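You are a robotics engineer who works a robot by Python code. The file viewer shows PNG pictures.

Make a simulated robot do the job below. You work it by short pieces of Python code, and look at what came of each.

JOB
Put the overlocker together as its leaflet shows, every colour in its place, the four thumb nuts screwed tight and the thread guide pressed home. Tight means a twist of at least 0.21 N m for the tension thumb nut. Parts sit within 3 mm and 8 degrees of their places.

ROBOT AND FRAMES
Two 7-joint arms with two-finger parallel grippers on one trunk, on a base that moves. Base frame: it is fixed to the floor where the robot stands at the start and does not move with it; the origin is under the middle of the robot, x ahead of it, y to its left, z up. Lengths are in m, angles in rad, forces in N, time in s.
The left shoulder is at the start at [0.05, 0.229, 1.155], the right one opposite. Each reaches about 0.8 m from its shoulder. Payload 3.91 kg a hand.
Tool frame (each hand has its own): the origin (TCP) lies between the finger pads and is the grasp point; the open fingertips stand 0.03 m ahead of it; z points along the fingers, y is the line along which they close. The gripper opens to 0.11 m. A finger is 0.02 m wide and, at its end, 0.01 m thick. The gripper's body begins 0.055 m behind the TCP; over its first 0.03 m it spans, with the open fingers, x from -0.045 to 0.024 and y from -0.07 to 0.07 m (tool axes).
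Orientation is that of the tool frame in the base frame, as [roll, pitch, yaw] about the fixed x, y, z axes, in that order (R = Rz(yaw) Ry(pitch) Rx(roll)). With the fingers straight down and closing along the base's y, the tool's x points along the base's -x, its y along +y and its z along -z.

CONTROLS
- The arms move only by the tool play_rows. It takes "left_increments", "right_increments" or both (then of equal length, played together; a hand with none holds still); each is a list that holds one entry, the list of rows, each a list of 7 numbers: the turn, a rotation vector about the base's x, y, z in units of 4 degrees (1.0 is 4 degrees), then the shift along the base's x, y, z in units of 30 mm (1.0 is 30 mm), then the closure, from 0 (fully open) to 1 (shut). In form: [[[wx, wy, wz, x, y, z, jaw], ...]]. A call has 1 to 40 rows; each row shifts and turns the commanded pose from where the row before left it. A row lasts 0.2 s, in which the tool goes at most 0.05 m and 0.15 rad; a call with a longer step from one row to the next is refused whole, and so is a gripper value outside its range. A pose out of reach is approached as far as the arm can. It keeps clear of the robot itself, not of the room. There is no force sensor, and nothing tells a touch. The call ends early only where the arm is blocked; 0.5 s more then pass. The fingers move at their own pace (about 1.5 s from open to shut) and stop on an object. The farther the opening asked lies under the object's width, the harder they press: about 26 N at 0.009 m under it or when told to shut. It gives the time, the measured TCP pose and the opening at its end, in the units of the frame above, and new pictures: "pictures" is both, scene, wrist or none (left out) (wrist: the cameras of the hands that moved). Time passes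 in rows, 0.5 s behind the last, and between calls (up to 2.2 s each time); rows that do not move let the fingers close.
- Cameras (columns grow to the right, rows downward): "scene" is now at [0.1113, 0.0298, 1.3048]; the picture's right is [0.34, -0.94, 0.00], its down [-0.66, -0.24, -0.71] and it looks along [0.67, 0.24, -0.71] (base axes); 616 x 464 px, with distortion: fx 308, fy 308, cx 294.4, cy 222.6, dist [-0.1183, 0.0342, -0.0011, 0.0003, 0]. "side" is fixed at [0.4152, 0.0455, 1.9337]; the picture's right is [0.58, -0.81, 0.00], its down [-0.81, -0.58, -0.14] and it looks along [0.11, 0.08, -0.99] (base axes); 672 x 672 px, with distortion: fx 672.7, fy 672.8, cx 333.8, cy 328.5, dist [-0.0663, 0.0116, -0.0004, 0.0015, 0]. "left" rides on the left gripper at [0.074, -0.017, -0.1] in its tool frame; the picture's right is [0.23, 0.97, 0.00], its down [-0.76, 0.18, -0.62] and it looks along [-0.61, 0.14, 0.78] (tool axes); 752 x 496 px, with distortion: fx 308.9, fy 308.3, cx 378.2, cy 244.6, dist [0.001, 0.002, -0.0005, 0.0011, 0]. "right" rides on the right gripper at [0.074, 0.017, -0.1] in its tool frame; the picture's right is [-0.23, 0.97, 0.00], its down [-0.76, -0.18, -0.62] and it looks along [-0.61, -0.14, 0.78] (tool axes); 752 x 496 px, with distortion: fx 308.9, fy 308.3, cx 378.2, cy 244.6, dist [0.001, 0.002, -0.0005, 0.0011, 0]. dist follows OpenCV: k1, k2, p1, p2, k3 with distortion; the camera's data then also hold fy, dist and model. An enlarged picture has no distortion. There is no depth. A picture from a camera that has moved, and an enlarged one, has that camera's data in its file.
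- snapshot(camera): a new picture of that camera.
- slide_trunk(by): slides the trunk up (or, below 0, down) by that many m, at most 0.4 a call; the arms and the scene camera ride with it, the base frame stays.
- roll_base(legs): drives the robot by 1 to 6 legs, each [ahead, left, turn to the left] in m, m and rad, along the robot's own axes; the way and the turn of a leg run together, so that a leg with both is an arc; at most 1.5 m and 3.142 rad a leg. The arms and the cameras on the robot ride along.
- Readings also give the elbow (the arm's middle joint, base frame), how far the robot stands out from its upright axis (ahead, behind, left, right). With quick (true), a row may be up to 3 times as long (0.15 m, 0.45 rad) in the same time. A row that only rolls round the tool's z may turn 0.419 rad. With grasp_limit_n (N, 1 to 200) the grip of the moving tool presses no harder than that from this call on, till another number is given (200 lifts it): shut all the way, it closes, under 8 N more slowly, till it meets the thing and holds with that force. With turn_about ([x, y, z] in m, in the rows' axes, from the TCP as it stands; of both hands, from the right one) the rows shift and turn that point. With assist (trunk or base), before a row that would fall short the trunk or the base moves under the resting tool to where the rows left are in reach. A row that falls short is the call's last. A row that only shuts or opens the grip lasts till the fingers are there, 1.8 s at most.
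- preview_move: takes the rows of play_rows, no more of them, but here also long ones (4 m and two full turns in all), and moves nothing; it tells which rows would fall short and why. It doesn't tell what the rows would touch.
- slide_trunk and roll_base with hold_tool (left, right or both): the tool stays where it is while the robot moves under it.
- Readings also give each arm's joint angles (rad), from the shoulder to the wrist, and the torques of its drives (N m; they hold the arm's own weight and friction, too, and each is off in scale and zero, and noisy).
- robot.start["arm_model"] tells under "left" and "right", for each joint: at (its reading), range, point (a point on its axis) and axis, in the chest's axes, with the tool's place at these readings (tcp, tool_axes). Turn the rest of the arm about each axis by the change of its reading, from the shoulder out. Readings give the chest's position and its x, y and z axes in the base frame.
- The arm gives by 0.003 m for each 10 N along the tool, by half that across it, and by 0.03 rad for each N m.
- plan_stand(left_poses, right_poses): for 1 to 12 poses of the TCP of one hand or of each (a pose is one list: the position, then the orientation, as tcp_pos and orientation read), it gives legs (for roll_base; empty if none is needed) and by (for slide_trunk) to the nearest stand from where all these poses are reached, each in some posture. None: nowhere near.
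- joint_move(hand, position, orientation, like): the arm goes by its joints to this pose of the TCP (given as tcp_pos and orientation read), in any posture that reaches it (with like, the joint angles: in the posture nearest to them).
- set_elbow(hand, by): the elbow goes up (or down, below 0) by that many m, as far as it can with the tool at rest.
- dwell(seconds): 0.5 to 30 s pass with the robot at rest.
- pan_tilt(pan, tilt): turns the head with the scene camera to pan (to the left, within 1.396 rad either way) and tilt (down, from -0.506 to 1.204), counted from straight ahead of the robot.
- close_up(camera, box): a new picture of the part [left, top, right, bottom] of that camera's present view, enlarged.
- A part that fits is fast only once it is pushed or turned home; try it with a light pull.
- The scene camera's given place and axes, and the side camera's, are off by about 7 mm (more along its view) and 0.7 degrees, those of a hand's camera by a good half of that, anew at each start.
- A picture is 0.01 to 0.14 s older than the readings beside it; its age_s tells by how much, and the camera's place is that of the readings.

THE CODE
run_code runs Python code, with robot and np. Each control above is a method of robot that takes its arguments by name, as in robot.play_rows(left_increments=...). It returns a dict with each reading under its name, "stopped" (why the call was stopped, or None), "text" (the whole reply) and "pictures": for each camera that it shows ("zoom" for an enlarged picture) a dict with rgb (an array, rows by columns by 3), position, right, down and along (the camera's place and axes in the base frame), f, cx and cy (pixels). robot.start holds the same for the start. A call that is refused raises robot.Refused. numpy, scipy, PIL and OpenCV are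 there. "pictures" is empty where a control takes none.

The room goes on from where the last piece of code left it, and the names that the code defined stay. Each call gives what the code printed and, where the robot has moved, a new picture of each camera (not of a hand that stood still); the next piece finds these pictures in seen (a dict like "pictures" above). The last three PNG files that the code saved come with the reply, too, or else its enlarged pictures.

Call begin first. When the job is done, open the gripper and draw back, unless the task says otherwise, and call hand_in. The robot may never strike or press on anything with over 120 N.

Request:
begin()

```text
The code runs in /workdir/runs/start0.
time: 0.0
left_tcp_pos: [0.3076, 0.1735, 1.2157]
left_orientation: [3.14, 0.001, -3.139]
left_finger_gap: 0.11
left_joint angles: [2.042, 0.782, -1.21, 2.0, -0.922, 2.011, -1.709]
left_joint torques: [9.84, -1.64, 4.3, -2.3, 0.06, 0.09, -0.15]
left_elbow: [0.2561, 0.4342, 1.266]
right_tcp_pos: [0.4017, -0.1145, 1.1266]
right_orientation: [-3.141, 0.002, 3.14]
right_finger_gap: 0.1101
right_joint angles: [1.836, 0.599, -1.368, 1.836, -1.257, 1.845, -1.834]
right_joint torques: [12.94, -1.25, 4.75, -1.1, 0.35, -0.1, -0.15]
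right_elbow: [0.3079, -0.3859, 1.2276]
trunk travel left (down, up): [-0.375, 0.128]
robot x, y, heading: [0.0004, -0.0011, -0.002]
stands out: [0.446, 0.295, 0.501, 0.45]
chest position: [-0.0002, -0.0005, 1.1554]
chest axes: [[1.0, 0.0, 0.0], [0.0, 1.0, 0.0], [0.0, 0.0, 1.0]]
head pan, tilt: [0.349, 0.784]
at 0 s; pictures: scene, right, left, side
```

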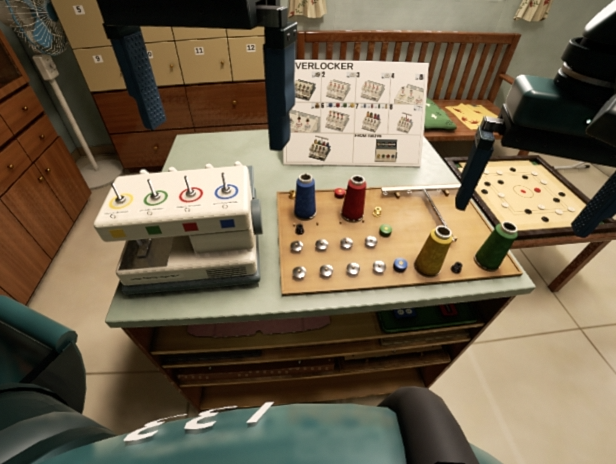

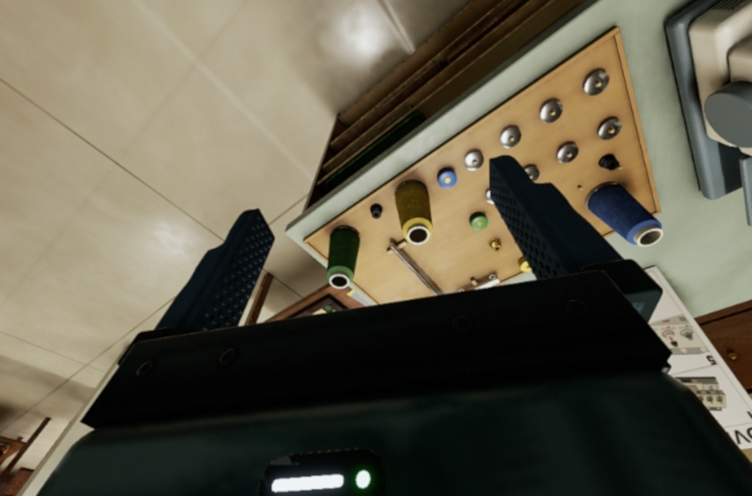

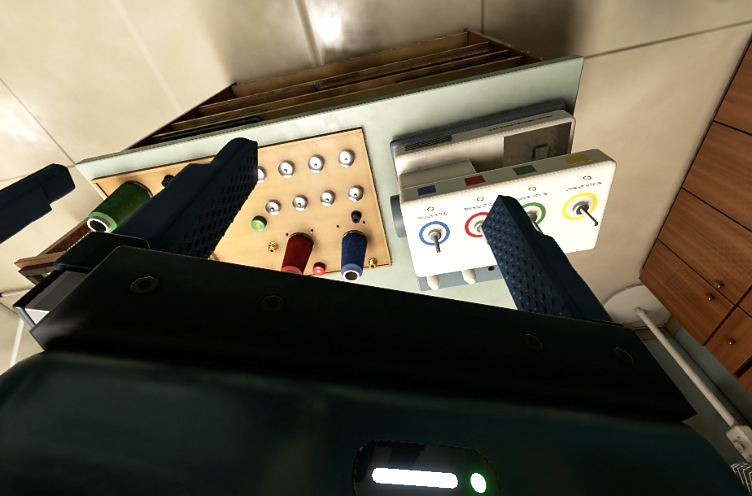

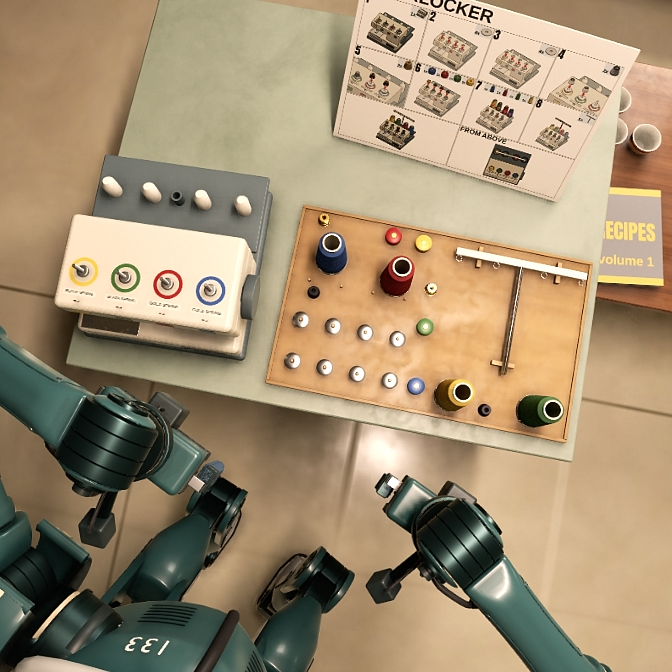

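```python
from PIL import Image
import cv2
def cu(cam, box, name):
    r = robot.close_up(camera=cam, box=box)
    p = r['pictures']['zoom']
    Image.fromarray(p['rgb']).save(name)
    return p
print(robot.start.keys())
p=cu('scene',[280,55,435,170],'a.png'); print(p['rgb'].shape, {k:v for k,v in p.items() if k!='rgb'})
p=cu('side',[330,0,640,210],'b.png'); print(p['rgb'].shape)
print(robot.start['arm_model'])
```

```text
dict_keys(['stopped', 'text', 'time', 'left_tcp_pos', 'left_orientation', 'left_finger_gap', 'left_joint angles', 'left_joint torques', 'left_elbow', 'right_tcp_pos', 'right_orientation', 'right_finger_gap', 'right_joint angles', 'right_joint torques', 'right_elbow', 'trunk travel left (down, up)', 'robot x, y, heading', 'stands out', 'chest position', 'chest axes', 'head pan, tilt', 'pictures', 'arm_model'])
(462, 616, 3) {'position': array([0.1113, 0.0298, 1.3048]), 'right': array([ 0.3413, -0.94  ,  0.    ]), 'down': array([-0.6631, -0.2407, -0.7088]), 'along': array([ 0.6662,  0.2419, -0.7054]), 'f': 1145.5, 'cx': 59.2, 'cy': 658.0, 'age_s': 0.03}
(672, 672, 3)
{'left': {'at': [2.04151, 0.78173, -1.20934, 2.00032, -0.92153, 2.00992, -1.7078], 'range': [[-1.15192, 2.96706], [-0.40143, 2.56563], [-2.56563, 2.56563], [0.03491, 2.51327], [-2.86234, 2.86234], [-2.00713, 2.00713], [-3.00197, 3.00197]], 'point': [[0.05, 0.1646, 0.0], [0.05, 0.229, 0.0], [0.1088, 0.2945, 0.0299], [0.2546, 0.4341, 0.1121], [0.2816, 0.3553, 0.1638], [0.3071, 0.1723, 0.2503], [0.3071, 0.1724, 0.1953]], 'axis': [[0.0, -1.0, 0.0], [-0.4536, 0.0, 0.8912], [-0.6324, -0.7046, -0.3219], [0.6463, -0.2509, -0.7206], [-0.1248, 0.8969, -0.4242], [0.9904, 0.1383, 0.001], [-0.0009, -0.0012, 1.0]], 'slides': [False, False, False, False, False, False, False], 'tcp': [0.3073, 0.1726, 0.0603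], 'tool_axes': [[-1.0, -0.0017, -0.0009], [-0.0017, 1.0, 0.0012], [0.0009, 0.0012, -1.0]]}, 'right': {'at': [1.83644, 0.59795, -1.36799, 1.83696, -1.25576, 1.84394, -1.83486], 'range': [[-1.15192, 2.96706], [-0.40143, 2.56563], [-2.56563, 2.56563], [0.03491, 2.51327], [-2.86234, 2.86234], [-2.00713, 2.00713], [-3.00197, 3.00197]], 'point': [[0.05, -0.1646, 0.0], [0.05, -0.229, 0.0], [0.1242, -0.2814, 0.0202], [0.3068, -0.3873, 0.074], [0.349, -0.3048, 0.1059], [0.4005, -0.1152, 0.161], [0.4005, -0.1152, 0.106]], 'axis': [[0.0, -1.0, 0.0], [0.2625, 0.0, -0.9649], [0.7975, -0.563, 0.217], [-0.3665, -0.1664, 0.9154], [0.2527, 0.9291, 0.2701], [-0.9649, 0.2625, -0.0002], [0.0003, 0.0002, -1.0]], 'slides': [False, False, False, False, False, False, False], 'tcp': [0.4006, -0.1152, -0.029], 'tool_axes': [[-1.0, 0.0015, -0.0003], [0.0015, 1.0, 0.0002], [0.0003, 0.0002, -1.0]]}}
at 0 s; pictures: a.png, b.png
```

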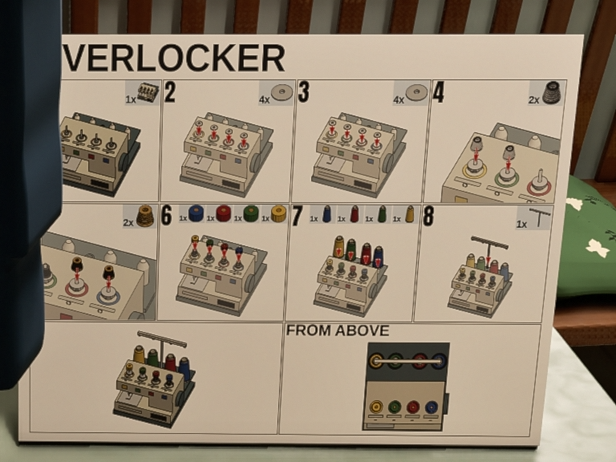

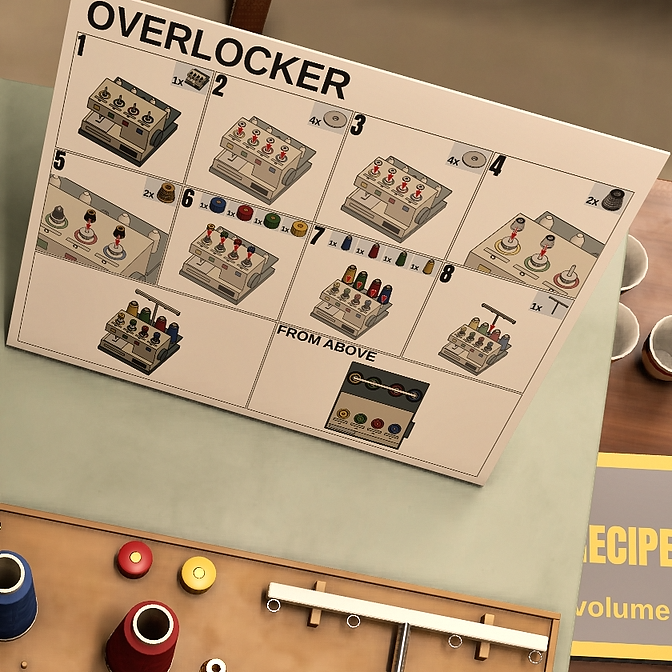

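```python
p=cu('scene',[315,72,385,108],'a.png')
p=cu('scene',[365,72,430,108],'b.png')
p=cu('scene',[280,104,355,138],'c.png')
```

```text
at 0 s; pictures: a.png, b.png, c.png
```

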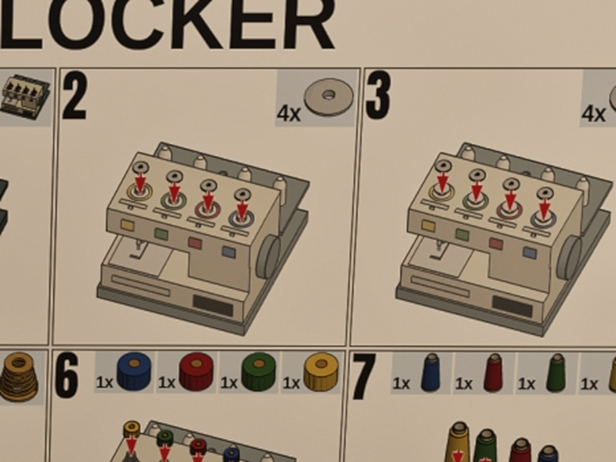

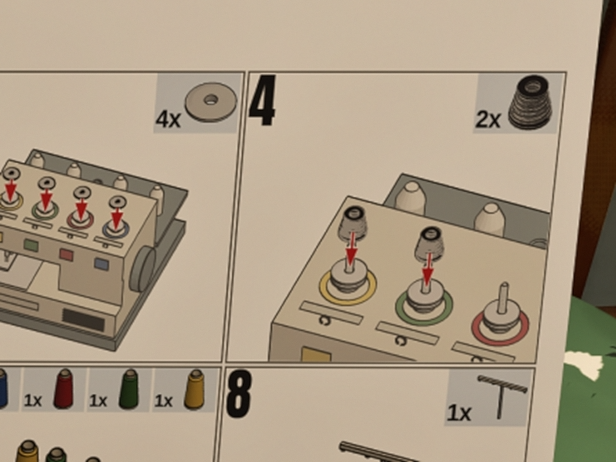

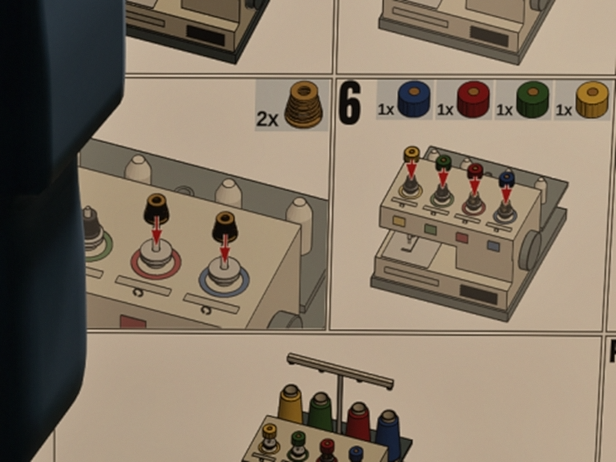

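```python
p=cu('scene',[350,104,425,138],'a.png')
p=cu('scene',[285,132,350,168],'b.png')
p=cu('scene',[355,132,420,168],'c.png')
```

```text
at 0 s; pictures: a.png, b.png, c.png
```

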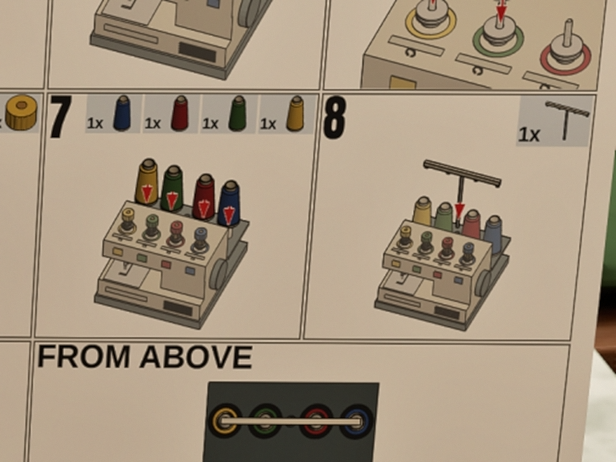

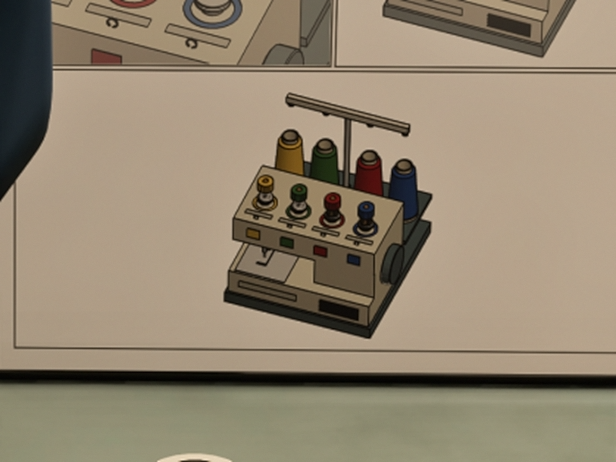

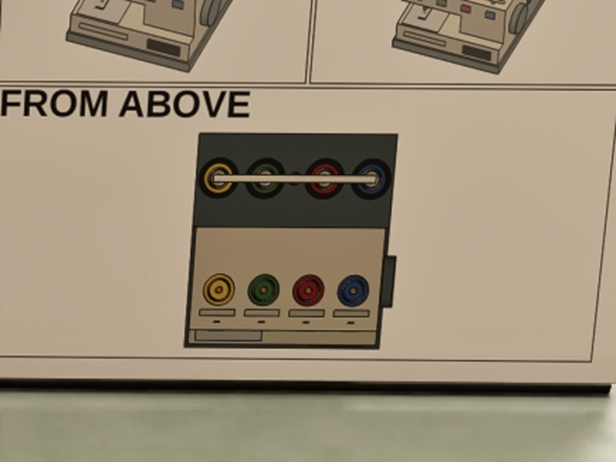

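```python
p=cu('side',[270,195,450,415],'a.png')
p=cu('side',[420,220,600,440],'b.png')
p=cu('side',[50,150,280,370],'c.png')
```

```text
at 0 s; pictures: a.png, b.png, c.png
```

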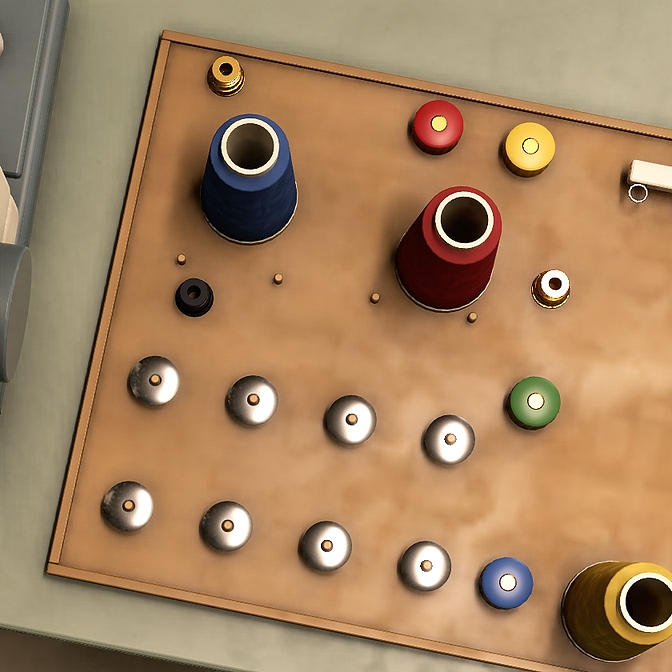

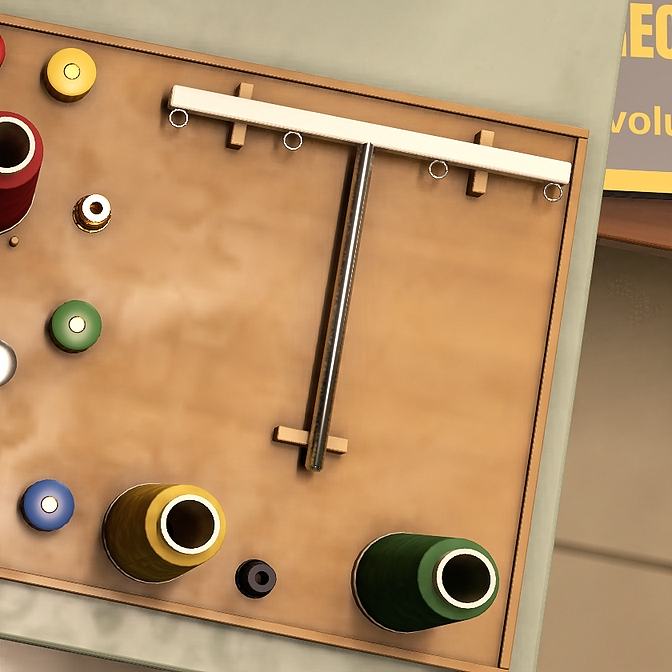

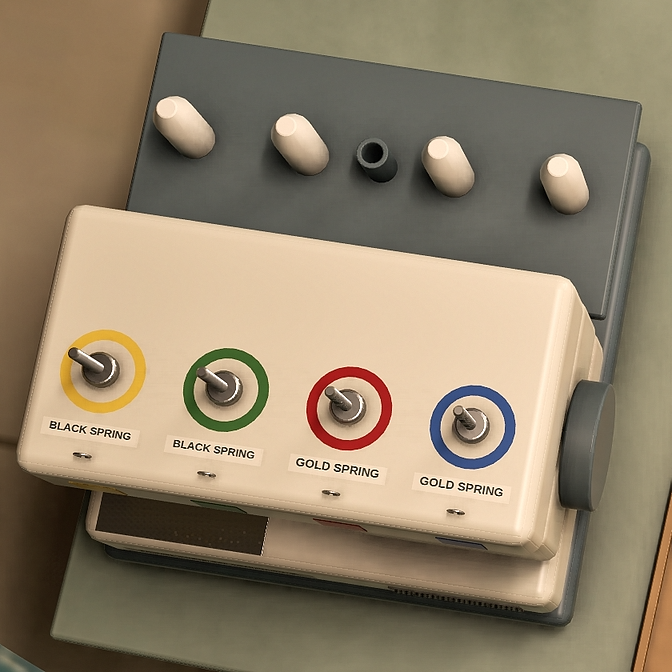

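```python
p=cu('scene',[280,215,400,290],'a.png')
p=cu('scene',[90,150,270,300],'b.png')
p=cu('scene',[370,170,530,285],'c.png')
for k,v in robot.start['pictures'].items():
    print(k,{a:b for a,b in v.items() if a!='rgb'})
```

```text
scene {'position': array([0.1113, 0.0298, 1.3048]), 'right': array([ 0.3413, -0.94  ,  0.    ]), 'down': array([-0.6631, -0.2407, -0.7088]), 'along': array([ 0.6662,  0.2419, -0.7054]), 'f': 308.0, 'cx': 294.4, 'cy': 222.6, 'fy': 308.0, 'dist': array([-0.1183,  0.0342, -0.0011,  0.0003,  0.    ]), 'model': 'radial', 'age_s': 0.03}
right {'position': array([ 0.3274, -0.0983,  1.2252]), 'right': array([2.292e-01, 9.734e-01, 7.000e-04]), 'down': array([ 0.7611, -0.1796,  0.6234]), 'along': array([ 0.6069, -0.1423, -0.7819]), 'f': 308.9, 'cx': 378.2, 'cy': 244.6, 'fy': 308.3, 'dist': array([ 0.001 ,  0.002 , -0.0005,  0.0011,  0.    ]), 'model': 'radial', 'age_s': 0.025}
left {'position': array([0.2334, 0.1552, 1.3146]), 'right': array([-0.23  ,  0.9732,  0.001 ]), 'down': array([0.7607, 0.1791, 0.624 ]), 'along': array([ 0.607 ,  0.1443, -0.7815]), 'f': 308.9, 'cx': 378.2, 'cy': 244.6, 'fy': 308.3, 'dist': array([ 0.001 ,  0.002 , -0.0005,  0.0011,  0.    ]), 'model': 'radial', 'age_s': 0.028}
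side {'position': array([0.4152, 0.0455, 1.9337]), 'right': array([ 0.5808, -0.814 ,  0.    ]), 'down': array([-0.8063, -0.5753, -0.1379]), 'along': array([ 0.1123,  0.0801, -0.9904]), 'f': 672.7, 'cx': 333.8, 'cy': 328.5, 'fy': 672.8, 'dist': array([-0.0663,  0.0116, -0.0004,  0.0015,  0.    ]), 'model': 'radial', 'age_s': 0.067}
at 0 s; pictures: a.png, b.png, c.png
```

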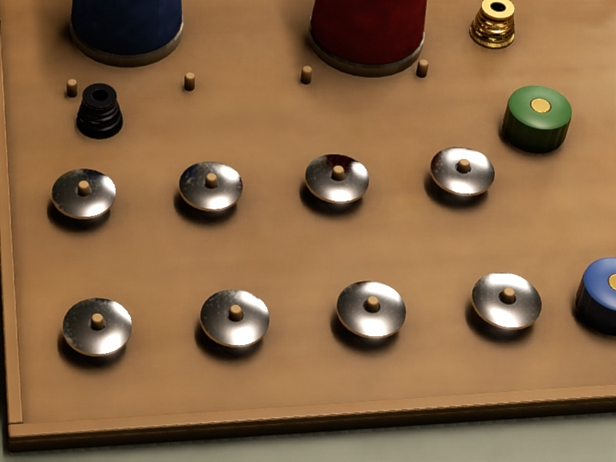

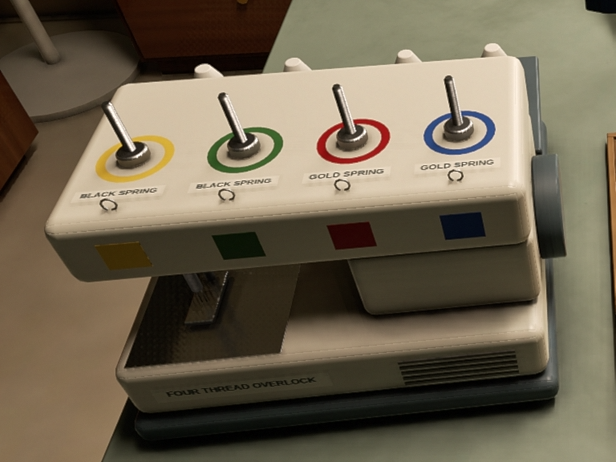

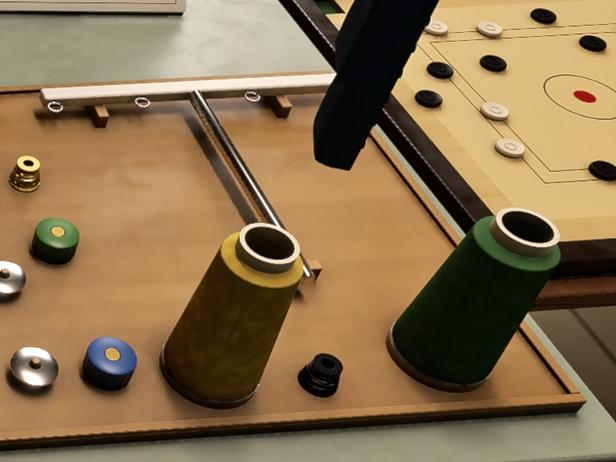

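```python
from scipy.spatial.transform import Rotation as Rot
from scipy.optimize import least_squares
np.set_printoptions(precision=4, suppress=True, linewidth=160)
def KD(p):
    K=np.array([[p['f'],0,p['cx']],[0,p.get('fy',p['f']),p['cy']],[0,0,1.]])
    D=np.array(p.get('dist',np.zeros(5)),float)
    return K,D
def Rcam(p):
    R=np.stack([p['right'],p['down'],p['along']],1)
    U,S,Vt=np.linalg.svd(R); return U@Vt
def ray(p,uv):
    K,D=KD(p)
    n=cv2.undistortPointsIter(np.array([[uv]],float),K,D,None,None,(3,50,1e-9))[0,0]
    d=Rcam(p)@np.array([n[0],n[1],1.]); return np.array(p['position'],float), d/np.linalg.norm(d)
def proj(p,X):
    K,D=KD(p); X=np.atleast_2d(X).astype(float)
    Xc=(X-np.array(p['position']))@Rcam(p)
    return cv2.projectPoints(Xc,np.zeros(3),np.zeros(3),K,D)[0][:,0]
def tri(obs):
    A=np.zeros((3,3));b=np.zeros(3);rs=[]
    for p,uv in obs:
        o,d=ray(p,uv);M=np.eye(3)-np.outer(d,d);A+=M;b+=M@o;rs.append((o,M))
    X=np.linalg.solve(A,b)
    return X,[round(float(np.linalg.norm(M@(X-o))),4) for o,M in rs]
def onz(p,uv,z):
    o,d=ray(p,uv); return o+d*(z-o[2])/d[2]
def save(p,name,scale=1):
    im=Image.fromarray(p['rgb'] if isinstance(p,dict) else p)
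    if scale!=1: im=im.resize((int(im.width*scale),int(im.height*scale)),Image.LANCZOS)
    im.save(name)
def zoom(cam,box): return robot.close_up(camera=cam,box=[int(v) for v in box])['pictures']['zoom']
sc1=zoom('scene',[280,215,400,290]); sd1=zoom('side',[270,195,450,415])
sc2=zoom('scene',[90,150,270,300]); sd2=zoom('side',[50,150,280,370])
sc3=zoom('scene',[370,170,530,285]); sd3=zoom('side',[420,220,600,440])
print('discs peg tops')
for a,b in zip([(83,185),(211,177),(338,170),(464,163),(97,318),(236,309),(372,301),(508,292)],[(155,380),(254,399),(352,419),(451,438),(129,505),(228,525),(327,546),(427,565)]):
    print(tri([(sc1,a),(sd1,b)]))
print('green nut top',tri([(sc1,(540,105)),(sd1,(536,401))]))
print('black spring top',tri([(sc1,(100,95)),(sd1,(193,293))]))
print('gold spring top',tri([(sc1,(497,7)),(sd1,(555,283))]))
print('tray corner',tri([(sc1,(9,425)),(sd1,(47,573))]))
print('stud tops')
for a,b in zip([(107,104),(222,96),(337,87),(448,78)],[(74,353),(202,373),(330,392),(458,411)]):
    print(tri([(sc2,a),(sd2,b)]))
print('ring centres')
for a,b in zip([(133,160),(246,150),(354,141),(460,132)],[(103,371),(226,390),(349,408),(473,428)]):
    print(tri([(sc2,a),(sd2,b)]))
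print('spool pin tops')
for a,b in zip([(203,68),(293,62),(405,54),(491,47)],[(166,110),(285,127),(439,148),(560,166)]):
    print(tri([(sc2,a),(sd2,b)]))
print('yellow cone top',tri([(sc3,(268,243)),(sd3,(190,524))]))
print('green cone top',tri([(sc3,(527,228)),(sd3,(466,578))]))
print('blue nut top',tri([(sc3,(113,354)),(sd3,(49,504))]))
print('black spring2 top',tri([(sc3,(325,362)),(sd3,(261,579))]))
print('guide T',tri([(sc3,(195,92)),(sd3,(368,143))]))
print('guide end',tri([(sc3,(308,277)),(sd3,(315,468))]))
print('guide left',tri([(sc3,(42,92)),(sd3,(172,96))]))
save(sc1,'a.png')
```

```text
discs peg tops
(array([0.5252, 0.1841, 0.8013]), [0.0081, 0.0081])
(array([0.5478, 0.1331, 0.8024]), [0.0077, 0.0077])
(array([0.5697, 0.0822, 0.8036]), [0.0074, 0.0074])
(array([0.5924, 0.0315, 0.8038]), [0.0072, 0.0072])
(array([0.4598, 0.1546, 0.8034]), [0.008, 0.008])
(array([0.4818, 0.1036, 0.8054]), [0.0078, 0.0078])
(array([0.5033, 0.0531, 0.8068]), [0.0071, 0.0071])
(array([0.5262, 0.0027, 0.8072]), [0.0067, 0.0067])
green nut top (array([0.6363, 0.0053, 0.8065]), [0.0068, 0.0068])
black spring top (array([0.5775, 0.1951, 0.8027]), [0.0086, 0.0086])
gold spring top (array([0.6985, 0.0341, 0.8034]), [0.0071, 0.0071])
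tray corner (array([0.4035, 0.1698, 0.8009]), [0.0079, 0.0079])
stud tops
(array([0.3844, 0.4736, 0.9941]), [0.0092, 0.0092])
(array([0.4125, 0.4149, 0.9952]), [0.0085, 0.0085])
(array([0.4411, 0.3562, 0.9967]), [0.0085, 0.0085])
(array([0.4693, 0.2983, 0.9984]), [0.0079, 0.0079])
ring centres
(array([0.3835, 0.4751, 0.952 ]), [0.0086, 0.0086])
(array([0.4125, 0.4148, 0.9547]), [0.0091, 0.0091])
(array([0.4411, 0.3564, 0.9563]), [0.0088, 0.0088])
(array([0.4688, 0.2974, 0.9588]), [0.0082, 0.0082])
spool pin tops
(array([0.5182, 0.5551, 0.9114]), [0.01, 0.01])
(array([0.548 , 0.4952, 0.9118]), [0.0098, 0.0098])
(array([0.5865, 0.4191, 0.9122]), [0.0088, 0.0088])
(array([0.6157, 0.3588, 0.914 ]), [0.0078, 0.0078])
yellow cone top (array([ 0.5662, -0.0942,  0.9004]), [0.0049, 0.0049])
green cone top (array([ 0.6241, -0.2222,  0.9005]), [0.0044, 0.0044])
blue nut top (array([ 0.5435, -0.0383,  0.8107]), [0.0067, 0.0067])
black spring2 top (array([ 0.5764, -0.1536,  0.8136]), [0.0046, 0.0046])
guide T (array([ 0.818 , -0.0703,  0.8052]), [0.0068, 0.0068])
guide end (array([ 0.6447, -0.1455,  0.811 ]), [0.0055, 0.0055])
guide left (array([0.7759, 0.036 , 0.8075]), [0.0065, 0.0065])
at 0 s; pictures: a.png
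```

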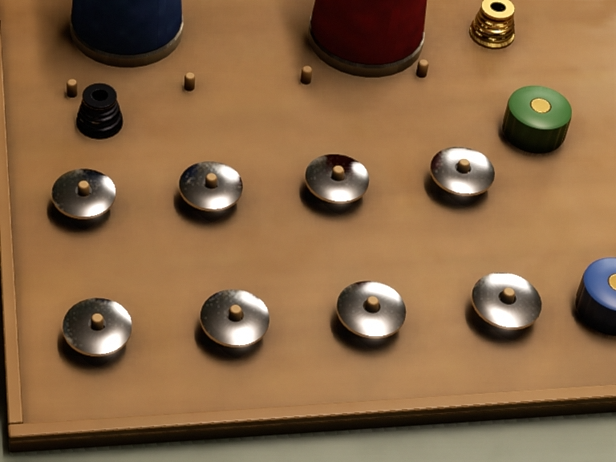

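```python
S0=robot.start['pictures']
for uv in [(66,364),(572,460),(160,0)]:
    print('table',onz(S0['side'],uv,0.785))
for uv in [(245,492),(352,575),(215,560),(262,605)]:
    print('base',onz(S0['side'],uv,0.15),onz(S0['side'],uv,0.3))
for uv in [(333,133),(557,201)]:
    print('leaflet bottom',onz(S0['side'],uv,0.785))
print('leaflet top right',tri([(S0['side'],(640,50)),(S0['scene'],(428,62))]))
p=zoom('side',[0,380,560,672]); save(p,'a.png',1.5)
p=zoom('scene',[335,74,362,94]); save(p,'b.png')
p=zoom('scene',[388,76,428,106]); save(p,'c.png')
import inspect
print([m for m in dir(robot) if not m.startswith('_')])
```

```text
table [0.2253 0.4801 0.785 ]
table [ 0.5965 -0.3207  0.785 ]
table [0.8645 0.7706 0.785 ]
base [0.1331 0.1285 0.15  ] [0.1568 0.1215 0.3   ]
base [ 0.1238 -0.2195  0.15  ] [ 0.1483 -0.1972  0.3   ]
base [-0.052   0.0893  0.15  ] [-0.0127  0.0856  0.3   ]
base [-0.0721 -0.0756  0.15  ] [-0.0311 -0.0654  0.3   ]
leaflet bottom [0.8347 0.3468 0.785 ]
leaflet bottom [ 0.9639 -0.0524  0.785 ]
leaflet top right (array([ 1.1111, -0.012 ,  1.0375]), [0.0046, 0.0046])
['Refused', 'start']
at 0 s; pictures: a.png, b.png, c.png
```

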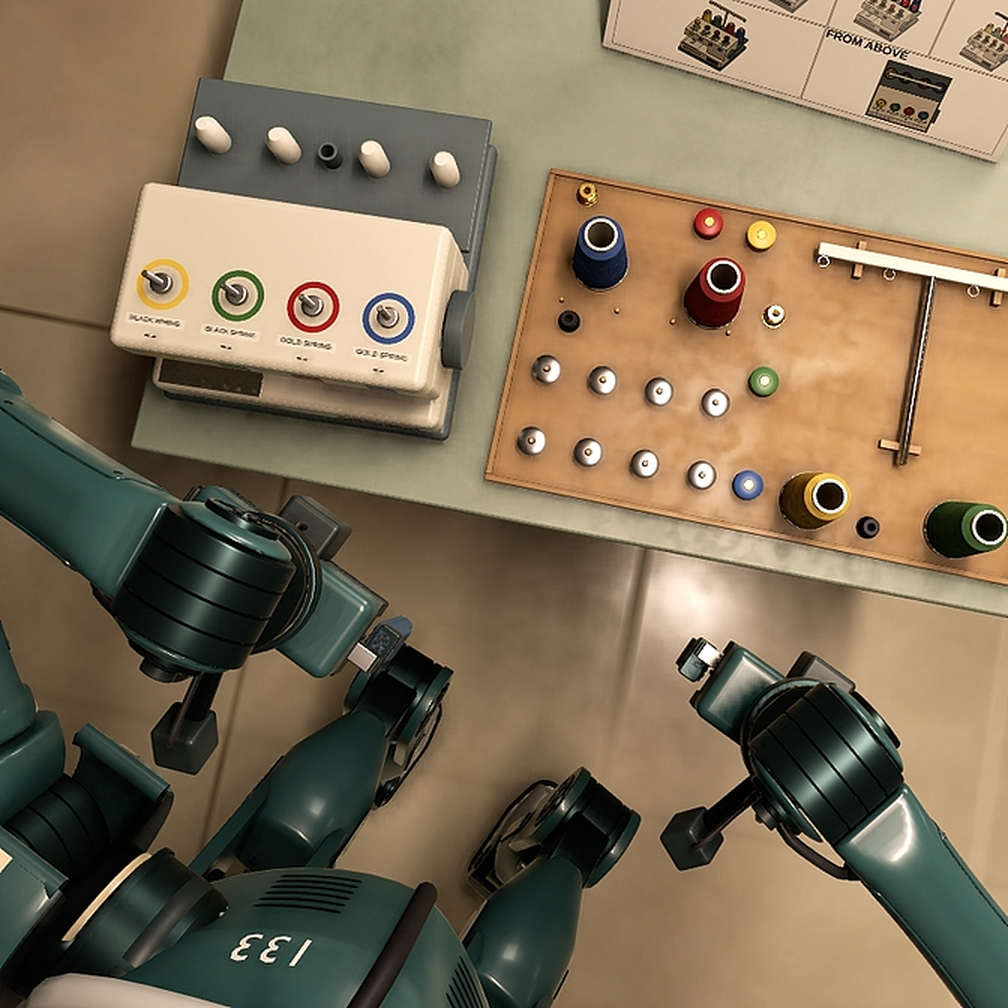

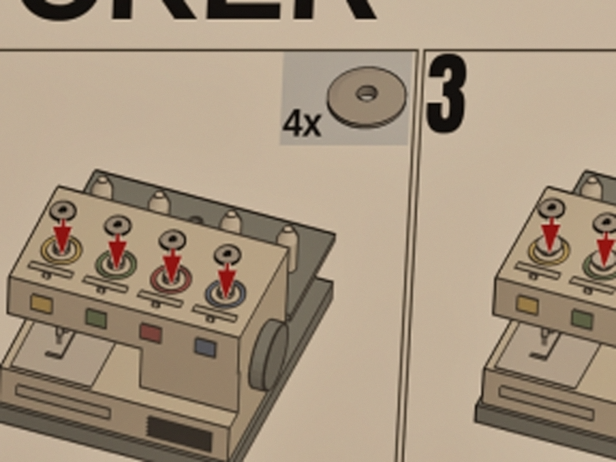

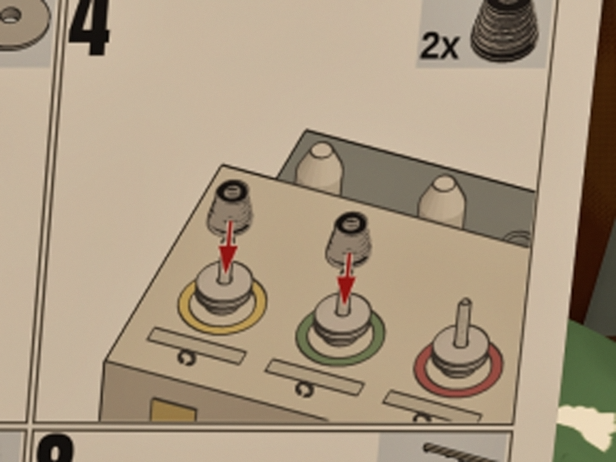

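```python
r=robot.roll_base(legs=[[0,0,0.435],[0.09,-0.18,0]])
print(r['text'])
```

```text
time: 3.4
left_tcp_pos: [0.3644, 0.1627, 1.2153]
left_orientation: [3.138, -0.001, -2.699]
left_finger_gap: 0.11
left_joint angles: [2.042, 0.782, -1.21, 2.0, -0.922, 2.011, -1.707]
left_joint torques: [9.64, -0.99, 4.63, -2.86, 0.07, 0.13, -0.11]
left_elbow: [0.2057, 0.3763, 1.2655]
right_tcp_pos: [0.5713, -0.0585, 1.1262]
right_orientation: [3.141, 0.002, -2.703]
right_finger_gap: 0.1101
right_joint angles: [1.836, 0.599, -1.368, 1.836, -1.255, 1.843, -1.836]
right_joint torques: [13.01, -1.49, 4.87, -0.96, 0.36, -0.16, -0.14]
right_elbow: [0.6003, -0.3447, 1.2284]
trunk travel left (down, up): [-0.375, 0.128]
robot x, y, heading: [0.1599, -0.1201, 0.436]
stands out: [0.446, 0.295, 0.5, 0.451]
chest position: [0.1613, -0.1249, 1.1533]
chest axes: [[0.905, 0.4253, -0.0003], [-0.4253, 0.905, 0.001], [0.0007, -0.0008, 1.0]]
head pan, tilt: [0.347, 0.784]
at 3 s; pictures: scene, right, left, side
```

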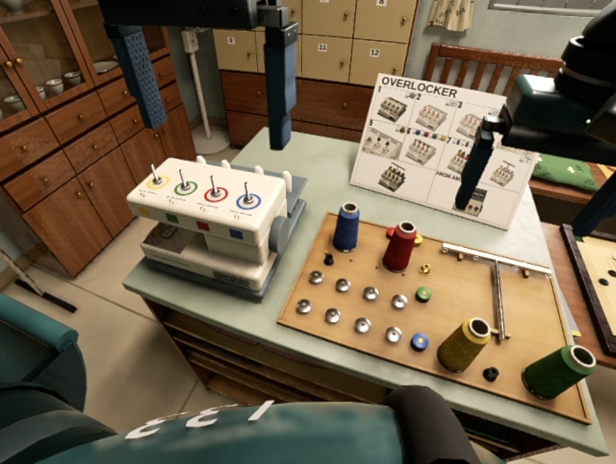

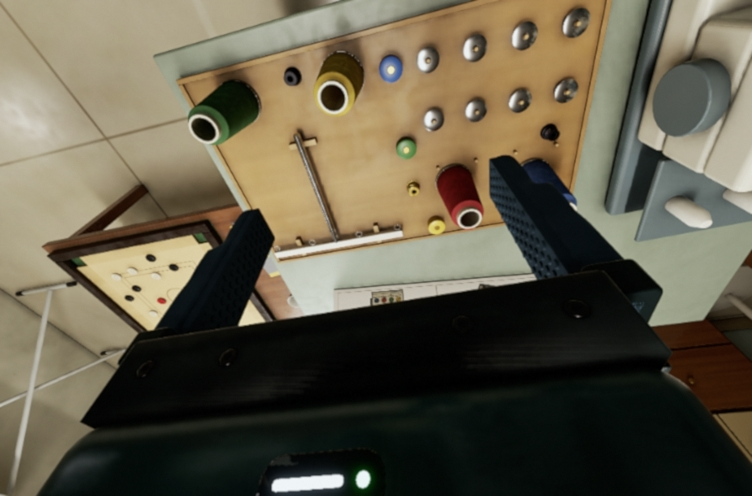

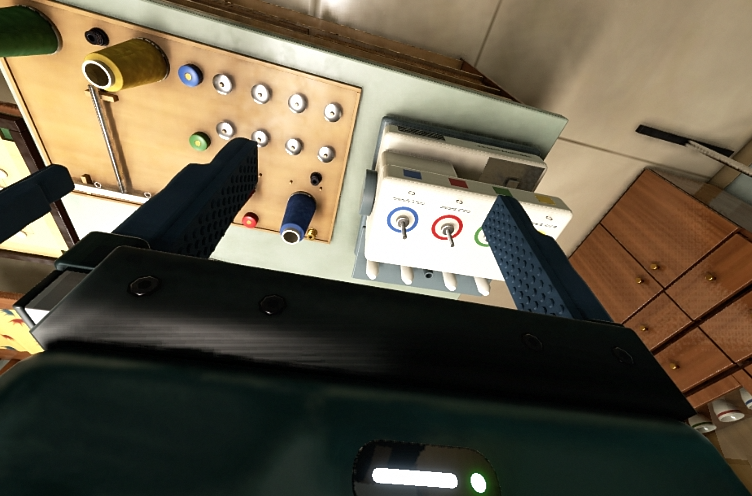

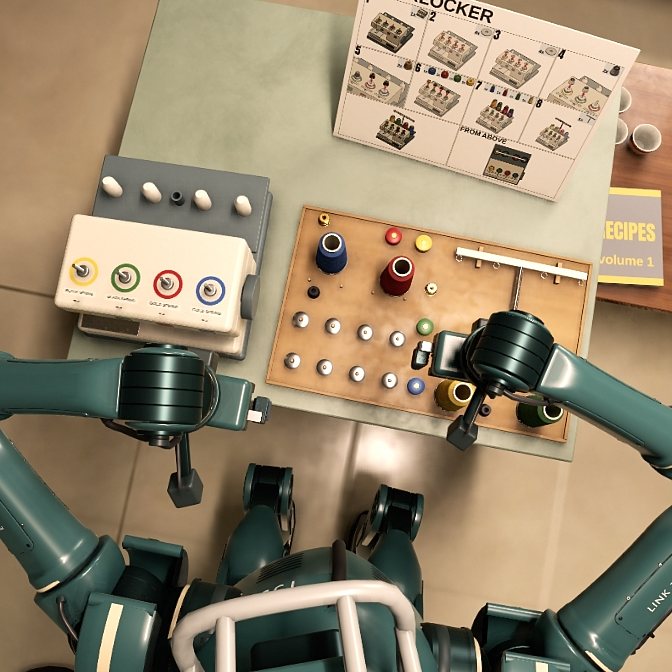

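```python
TH=0.435
U=np.array([np.cos(TH),np.sin(TH),0]); V=np.array([-np.sin(TH),np.cos(TH),0]); Z=np.array([0,0,1.])
def T(u,v,z): return u*U+v*V+z*Z
def iT(X): X=np.asarray(X); return np.array([X@U,X@V,X[2]])
def Rdown(yaw=0.): # yaw relative to table heading
    return Rot.from_euler('xyz',[np.pi,0,np.pi+TH+yaw]).as_matrix()
last=r
JAW={'left':0.,'right':0.}
def pose(h,rr=None):
    rr=rr or last
    return np.array(rr[h+'_tcp_pos'],float), Rot.from_euler('xyz',rr[h+'_orientation']).as_matrix()
def play(h,rows,**kw):
    global last
    rows=[[float(x) for x in row] for row in rows]
    out=None
    for i in range(0,len(rows),40):
        out=robot.play_rows(**{h+'_increments':[rows[i:i+40]]},**kw)
        last=out
        if out['stopped']: print('STOPPED',out['stopped']); break
    JAW[h]=rows[-1][6]
    return out
def seg(dp,rv,jaw,step=0.03,astep=0.12,n=None):
    dp=np.asarray(dp,float); rv=np.asarray(rv,float)
    n=n or max(1,int(np.ceil(np.linalg.norm(dp)/step)),int(np.ceil(np.linalg.norm(rv)/astep)))
    return [list(rv/n/np.radians(4))+list(dp/n/0.03)+[jaw] for _ in range(n)]
def rel(h,dp=(0,0,0),rv=(0,0,0),jaw=None,step=0.03,astep=0.12,hold=0,**kw):
    jaw=JAW[h] if jaw is None else jaw
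    return play(h,seg(dp,rv,jaw,step,astep)+[[0]*6+[jaw]]*hold,**kw)
def go(h,P,R=None,jaw=None,step=0.03,astep=0.12,hold=0,**kw):
    p,R0=pose(h)
    rv=np.zeros(3) if R is None else Rot.from_matrix(R@R0.T).as_rotvec()
    return rel(h,np.asarray(P)-p,rv,jaw,step,astep,hold,**kw)
def st(h):
    p,R=pose(h)
    e=Rot.from_matrix(R@Rdown().T).as_rotvec()
    print(h,'t',last['time'],'uvz',iT(p),'rv(uvz) deg',np.degrees(iT(e)).round(2),'gap',last[h+'_finger_gap'],'q',last[h+'_joint angles'],'tau',last[h+'_joint torques'])
go('right',T(0.33,-0.62,1.15),Rdown(),step=0.04); st('right')
go('left',T(0.50,-0.10,1.05),Rdown(),step=0.04); st('left')
print(last['text'])
s=robot.snapshot(camera='left'); print(s.keys()); print(s['text']); print({k:v for k,v in s['pictures']['left'].items() if k!='rgb'})
```

```text
right t 5.9 uvz [ 0.3705 -0.5407  1.1446] rv(uvz) deg [ 0.03 -0.11  0.21] gap 0.1101 q [2.944, 1.468, -2.304, 2.175, -1.086, 2.016, -2.37] tau [4.67, -9.67, 3.81, -1.23, 0.26, -0.18, -0.09]
left t 8.2 uvz [ 0.4989 -0.1039  1.0505] rv(uvz) deg [0.09 0.   0.26] gap 0.11 q [1.808, 0.504, -1.58, 1.854, -1.342, 1.616, -1.787] tau [13.0, 0.83, 6.48, -0.84, 0.18, 0.23, -0.1]
time: 8.2
left_tcp_pos: [0.4962, 0.116, 1.0505]
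left_orientation: [3.14, 0.0, -2.702]
left_finger_gap: 0.11
left_joint angles: [1.808, 0.504, -1.58, 1.854, -1.342, 1.616, -1.787]
left_joint torques: [13.0, 0.83, 6.48, -0.84, 0.18, 0.23, -0.1]
left_elbow: [0.3006, 0.3401, 1.2227]
right_tcp_pos: [0.5639, -0.3342, 1.1446]
right_orientation: [-3.141, 0.002, -2.703]
right_finger_gap: 0.1101
right_joint angles: [2.941, 1.473, -2.306, 2.182, -1.091, 2.014, -2.368]
right_joint torques: [4.96, -9.39, 3.82, -1.47, 0.31, -0.11, -0.1]
right_elbow: [0.4498, -0.5786, 1.1978]
left joints allow a turn about the tool's z of: [1.222, -5.236]
trunk travel left (down, up): [-0.375, 0.128]
robot x, y, heading: [0.1594, -0.1197, 0.436]
stands out: [0.452, 0.295, 0.416, 0.601]
chest position: [0.1598, -0.1233, 1.1567]
chest axes: [[0.905, 0.4254, -0.0001], [-0.4254, 0.905, 0.0001], [0.0001, 0.0, 1.0]]
head pan, tilt: [0.349, 0.784]
dict_keys(['stopped', 'text', 'taken', 'pictures'])
taken
{'position': array([0.4363, 0.0698, 1.1496]), 'right': array([-0.6204,  0.7842, -0.0005]), 'down': array([0.6131, 0.4854, 0.6233]), 'along': array([ 0.489 ,  0.3864, -0.782 ]), 'f': 308.9, 'cx': 378.2, 'cy': 244.6, 'fy': 308.3, 'dist': array([ 0.001 ,  0.002 , -0.0005,  0.0011,  0.    ]), 'model': 'radial', 'age_s': 0.016}
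at 8 s; pictures: scene, right, left, side
```

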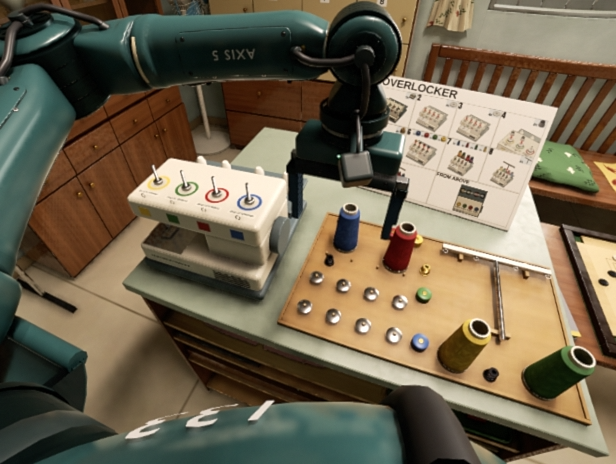

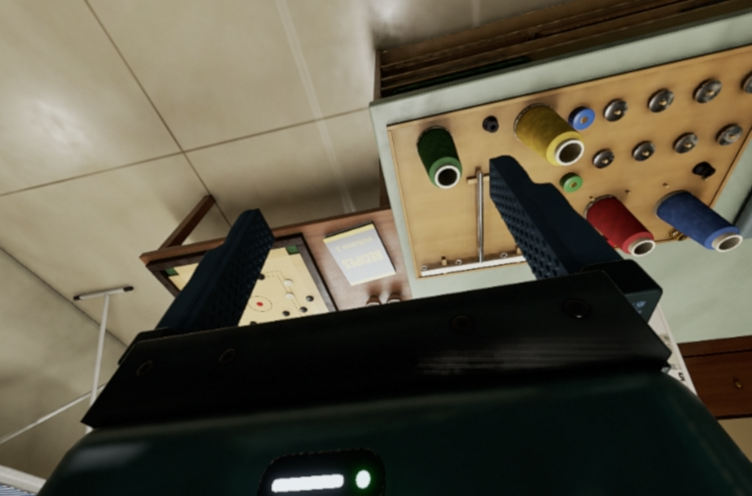

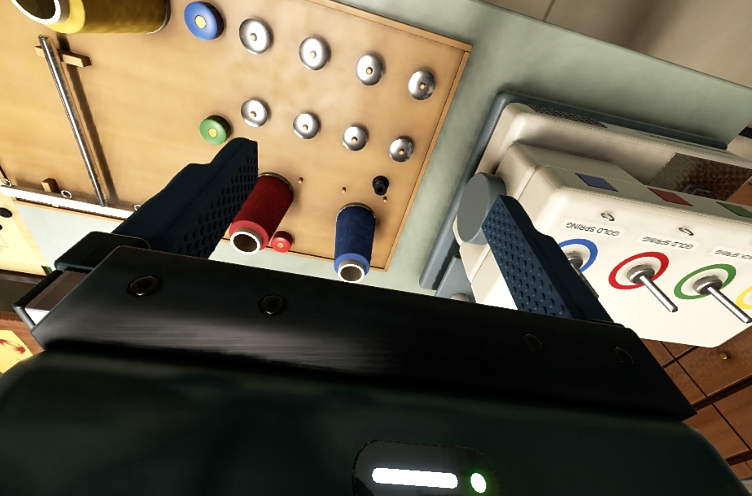

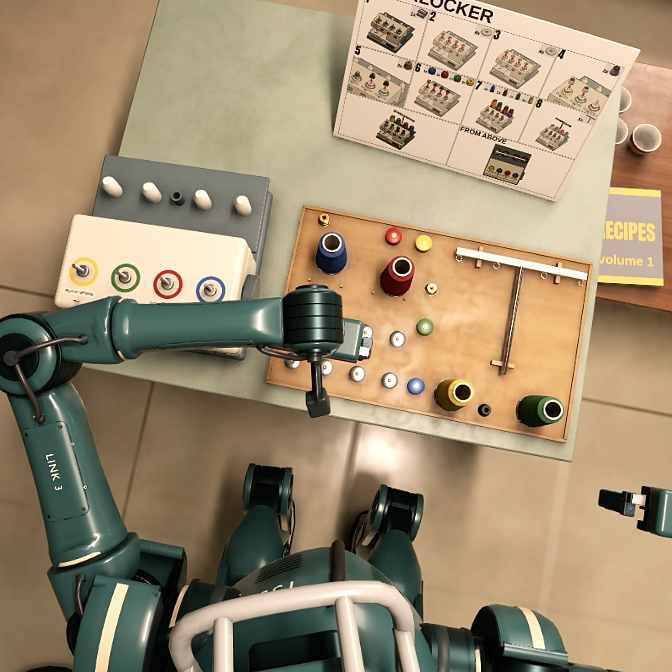

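```python
import time
def zat(cam,X,w=125,p=None):
    p=p or robot.snapshot(camera=cam)['pictures'][cam]
    H,W=p['rgb'].shape[:2]; h=w*H/W
    u,v=proj(p,X)[0]
    l=int(np.clip(u-w/2,0,W-w)); t=int(np.clip(v-h/2,0,H-h-1))
    return zoom(cam,[l,t,l+w,t+int(np.ceil(h))])
t0=time.time()
z=zoom('left',[290,20,450,180]); save(z,'a.png'); print(time.time()-t0,{k:v for k,v in z.items() if k!='rgb'})
go('left',T(0.50,-0.05,1.10),Rdown()); go('left',T(0.55,0.17,1.08),Rdown()); st('left')
z=zat('left',[0.4411,0.3564,0.965]); save(z,'b.png')
z=zat('left',[0.4125,0.4148,0.965]); save(z,'c.png')
```

```text
1.8361778259277344 {'position': array([0.4363, 0.0698, 1.1496]), 'right': array([-0.6204,  0.7842, -0.0005]), 'down': array([0.6131, 0.4854, 0.6233]), 'along': array([ 0.489 ,  0.3864, -0.782 ]), 'f': 960.2, 'cx': 401.7, 'cy': 698.1, 'age_s': 0.016}
left t 12.0 uvz [0.5537 0.1742 1.0819] rv(uvz) deg [-0.09  0.   -0.25] gap 0.11 q [1.852, 1.08, -1.578, 1.637, -1.419, 1.801, -2.576] tau [11.42, -2.12, 6.65, -0.27, 0.18, 0.09, -0.08]
at 12 s; pictures: scene, left, side, a.png, b.png, c.png
```

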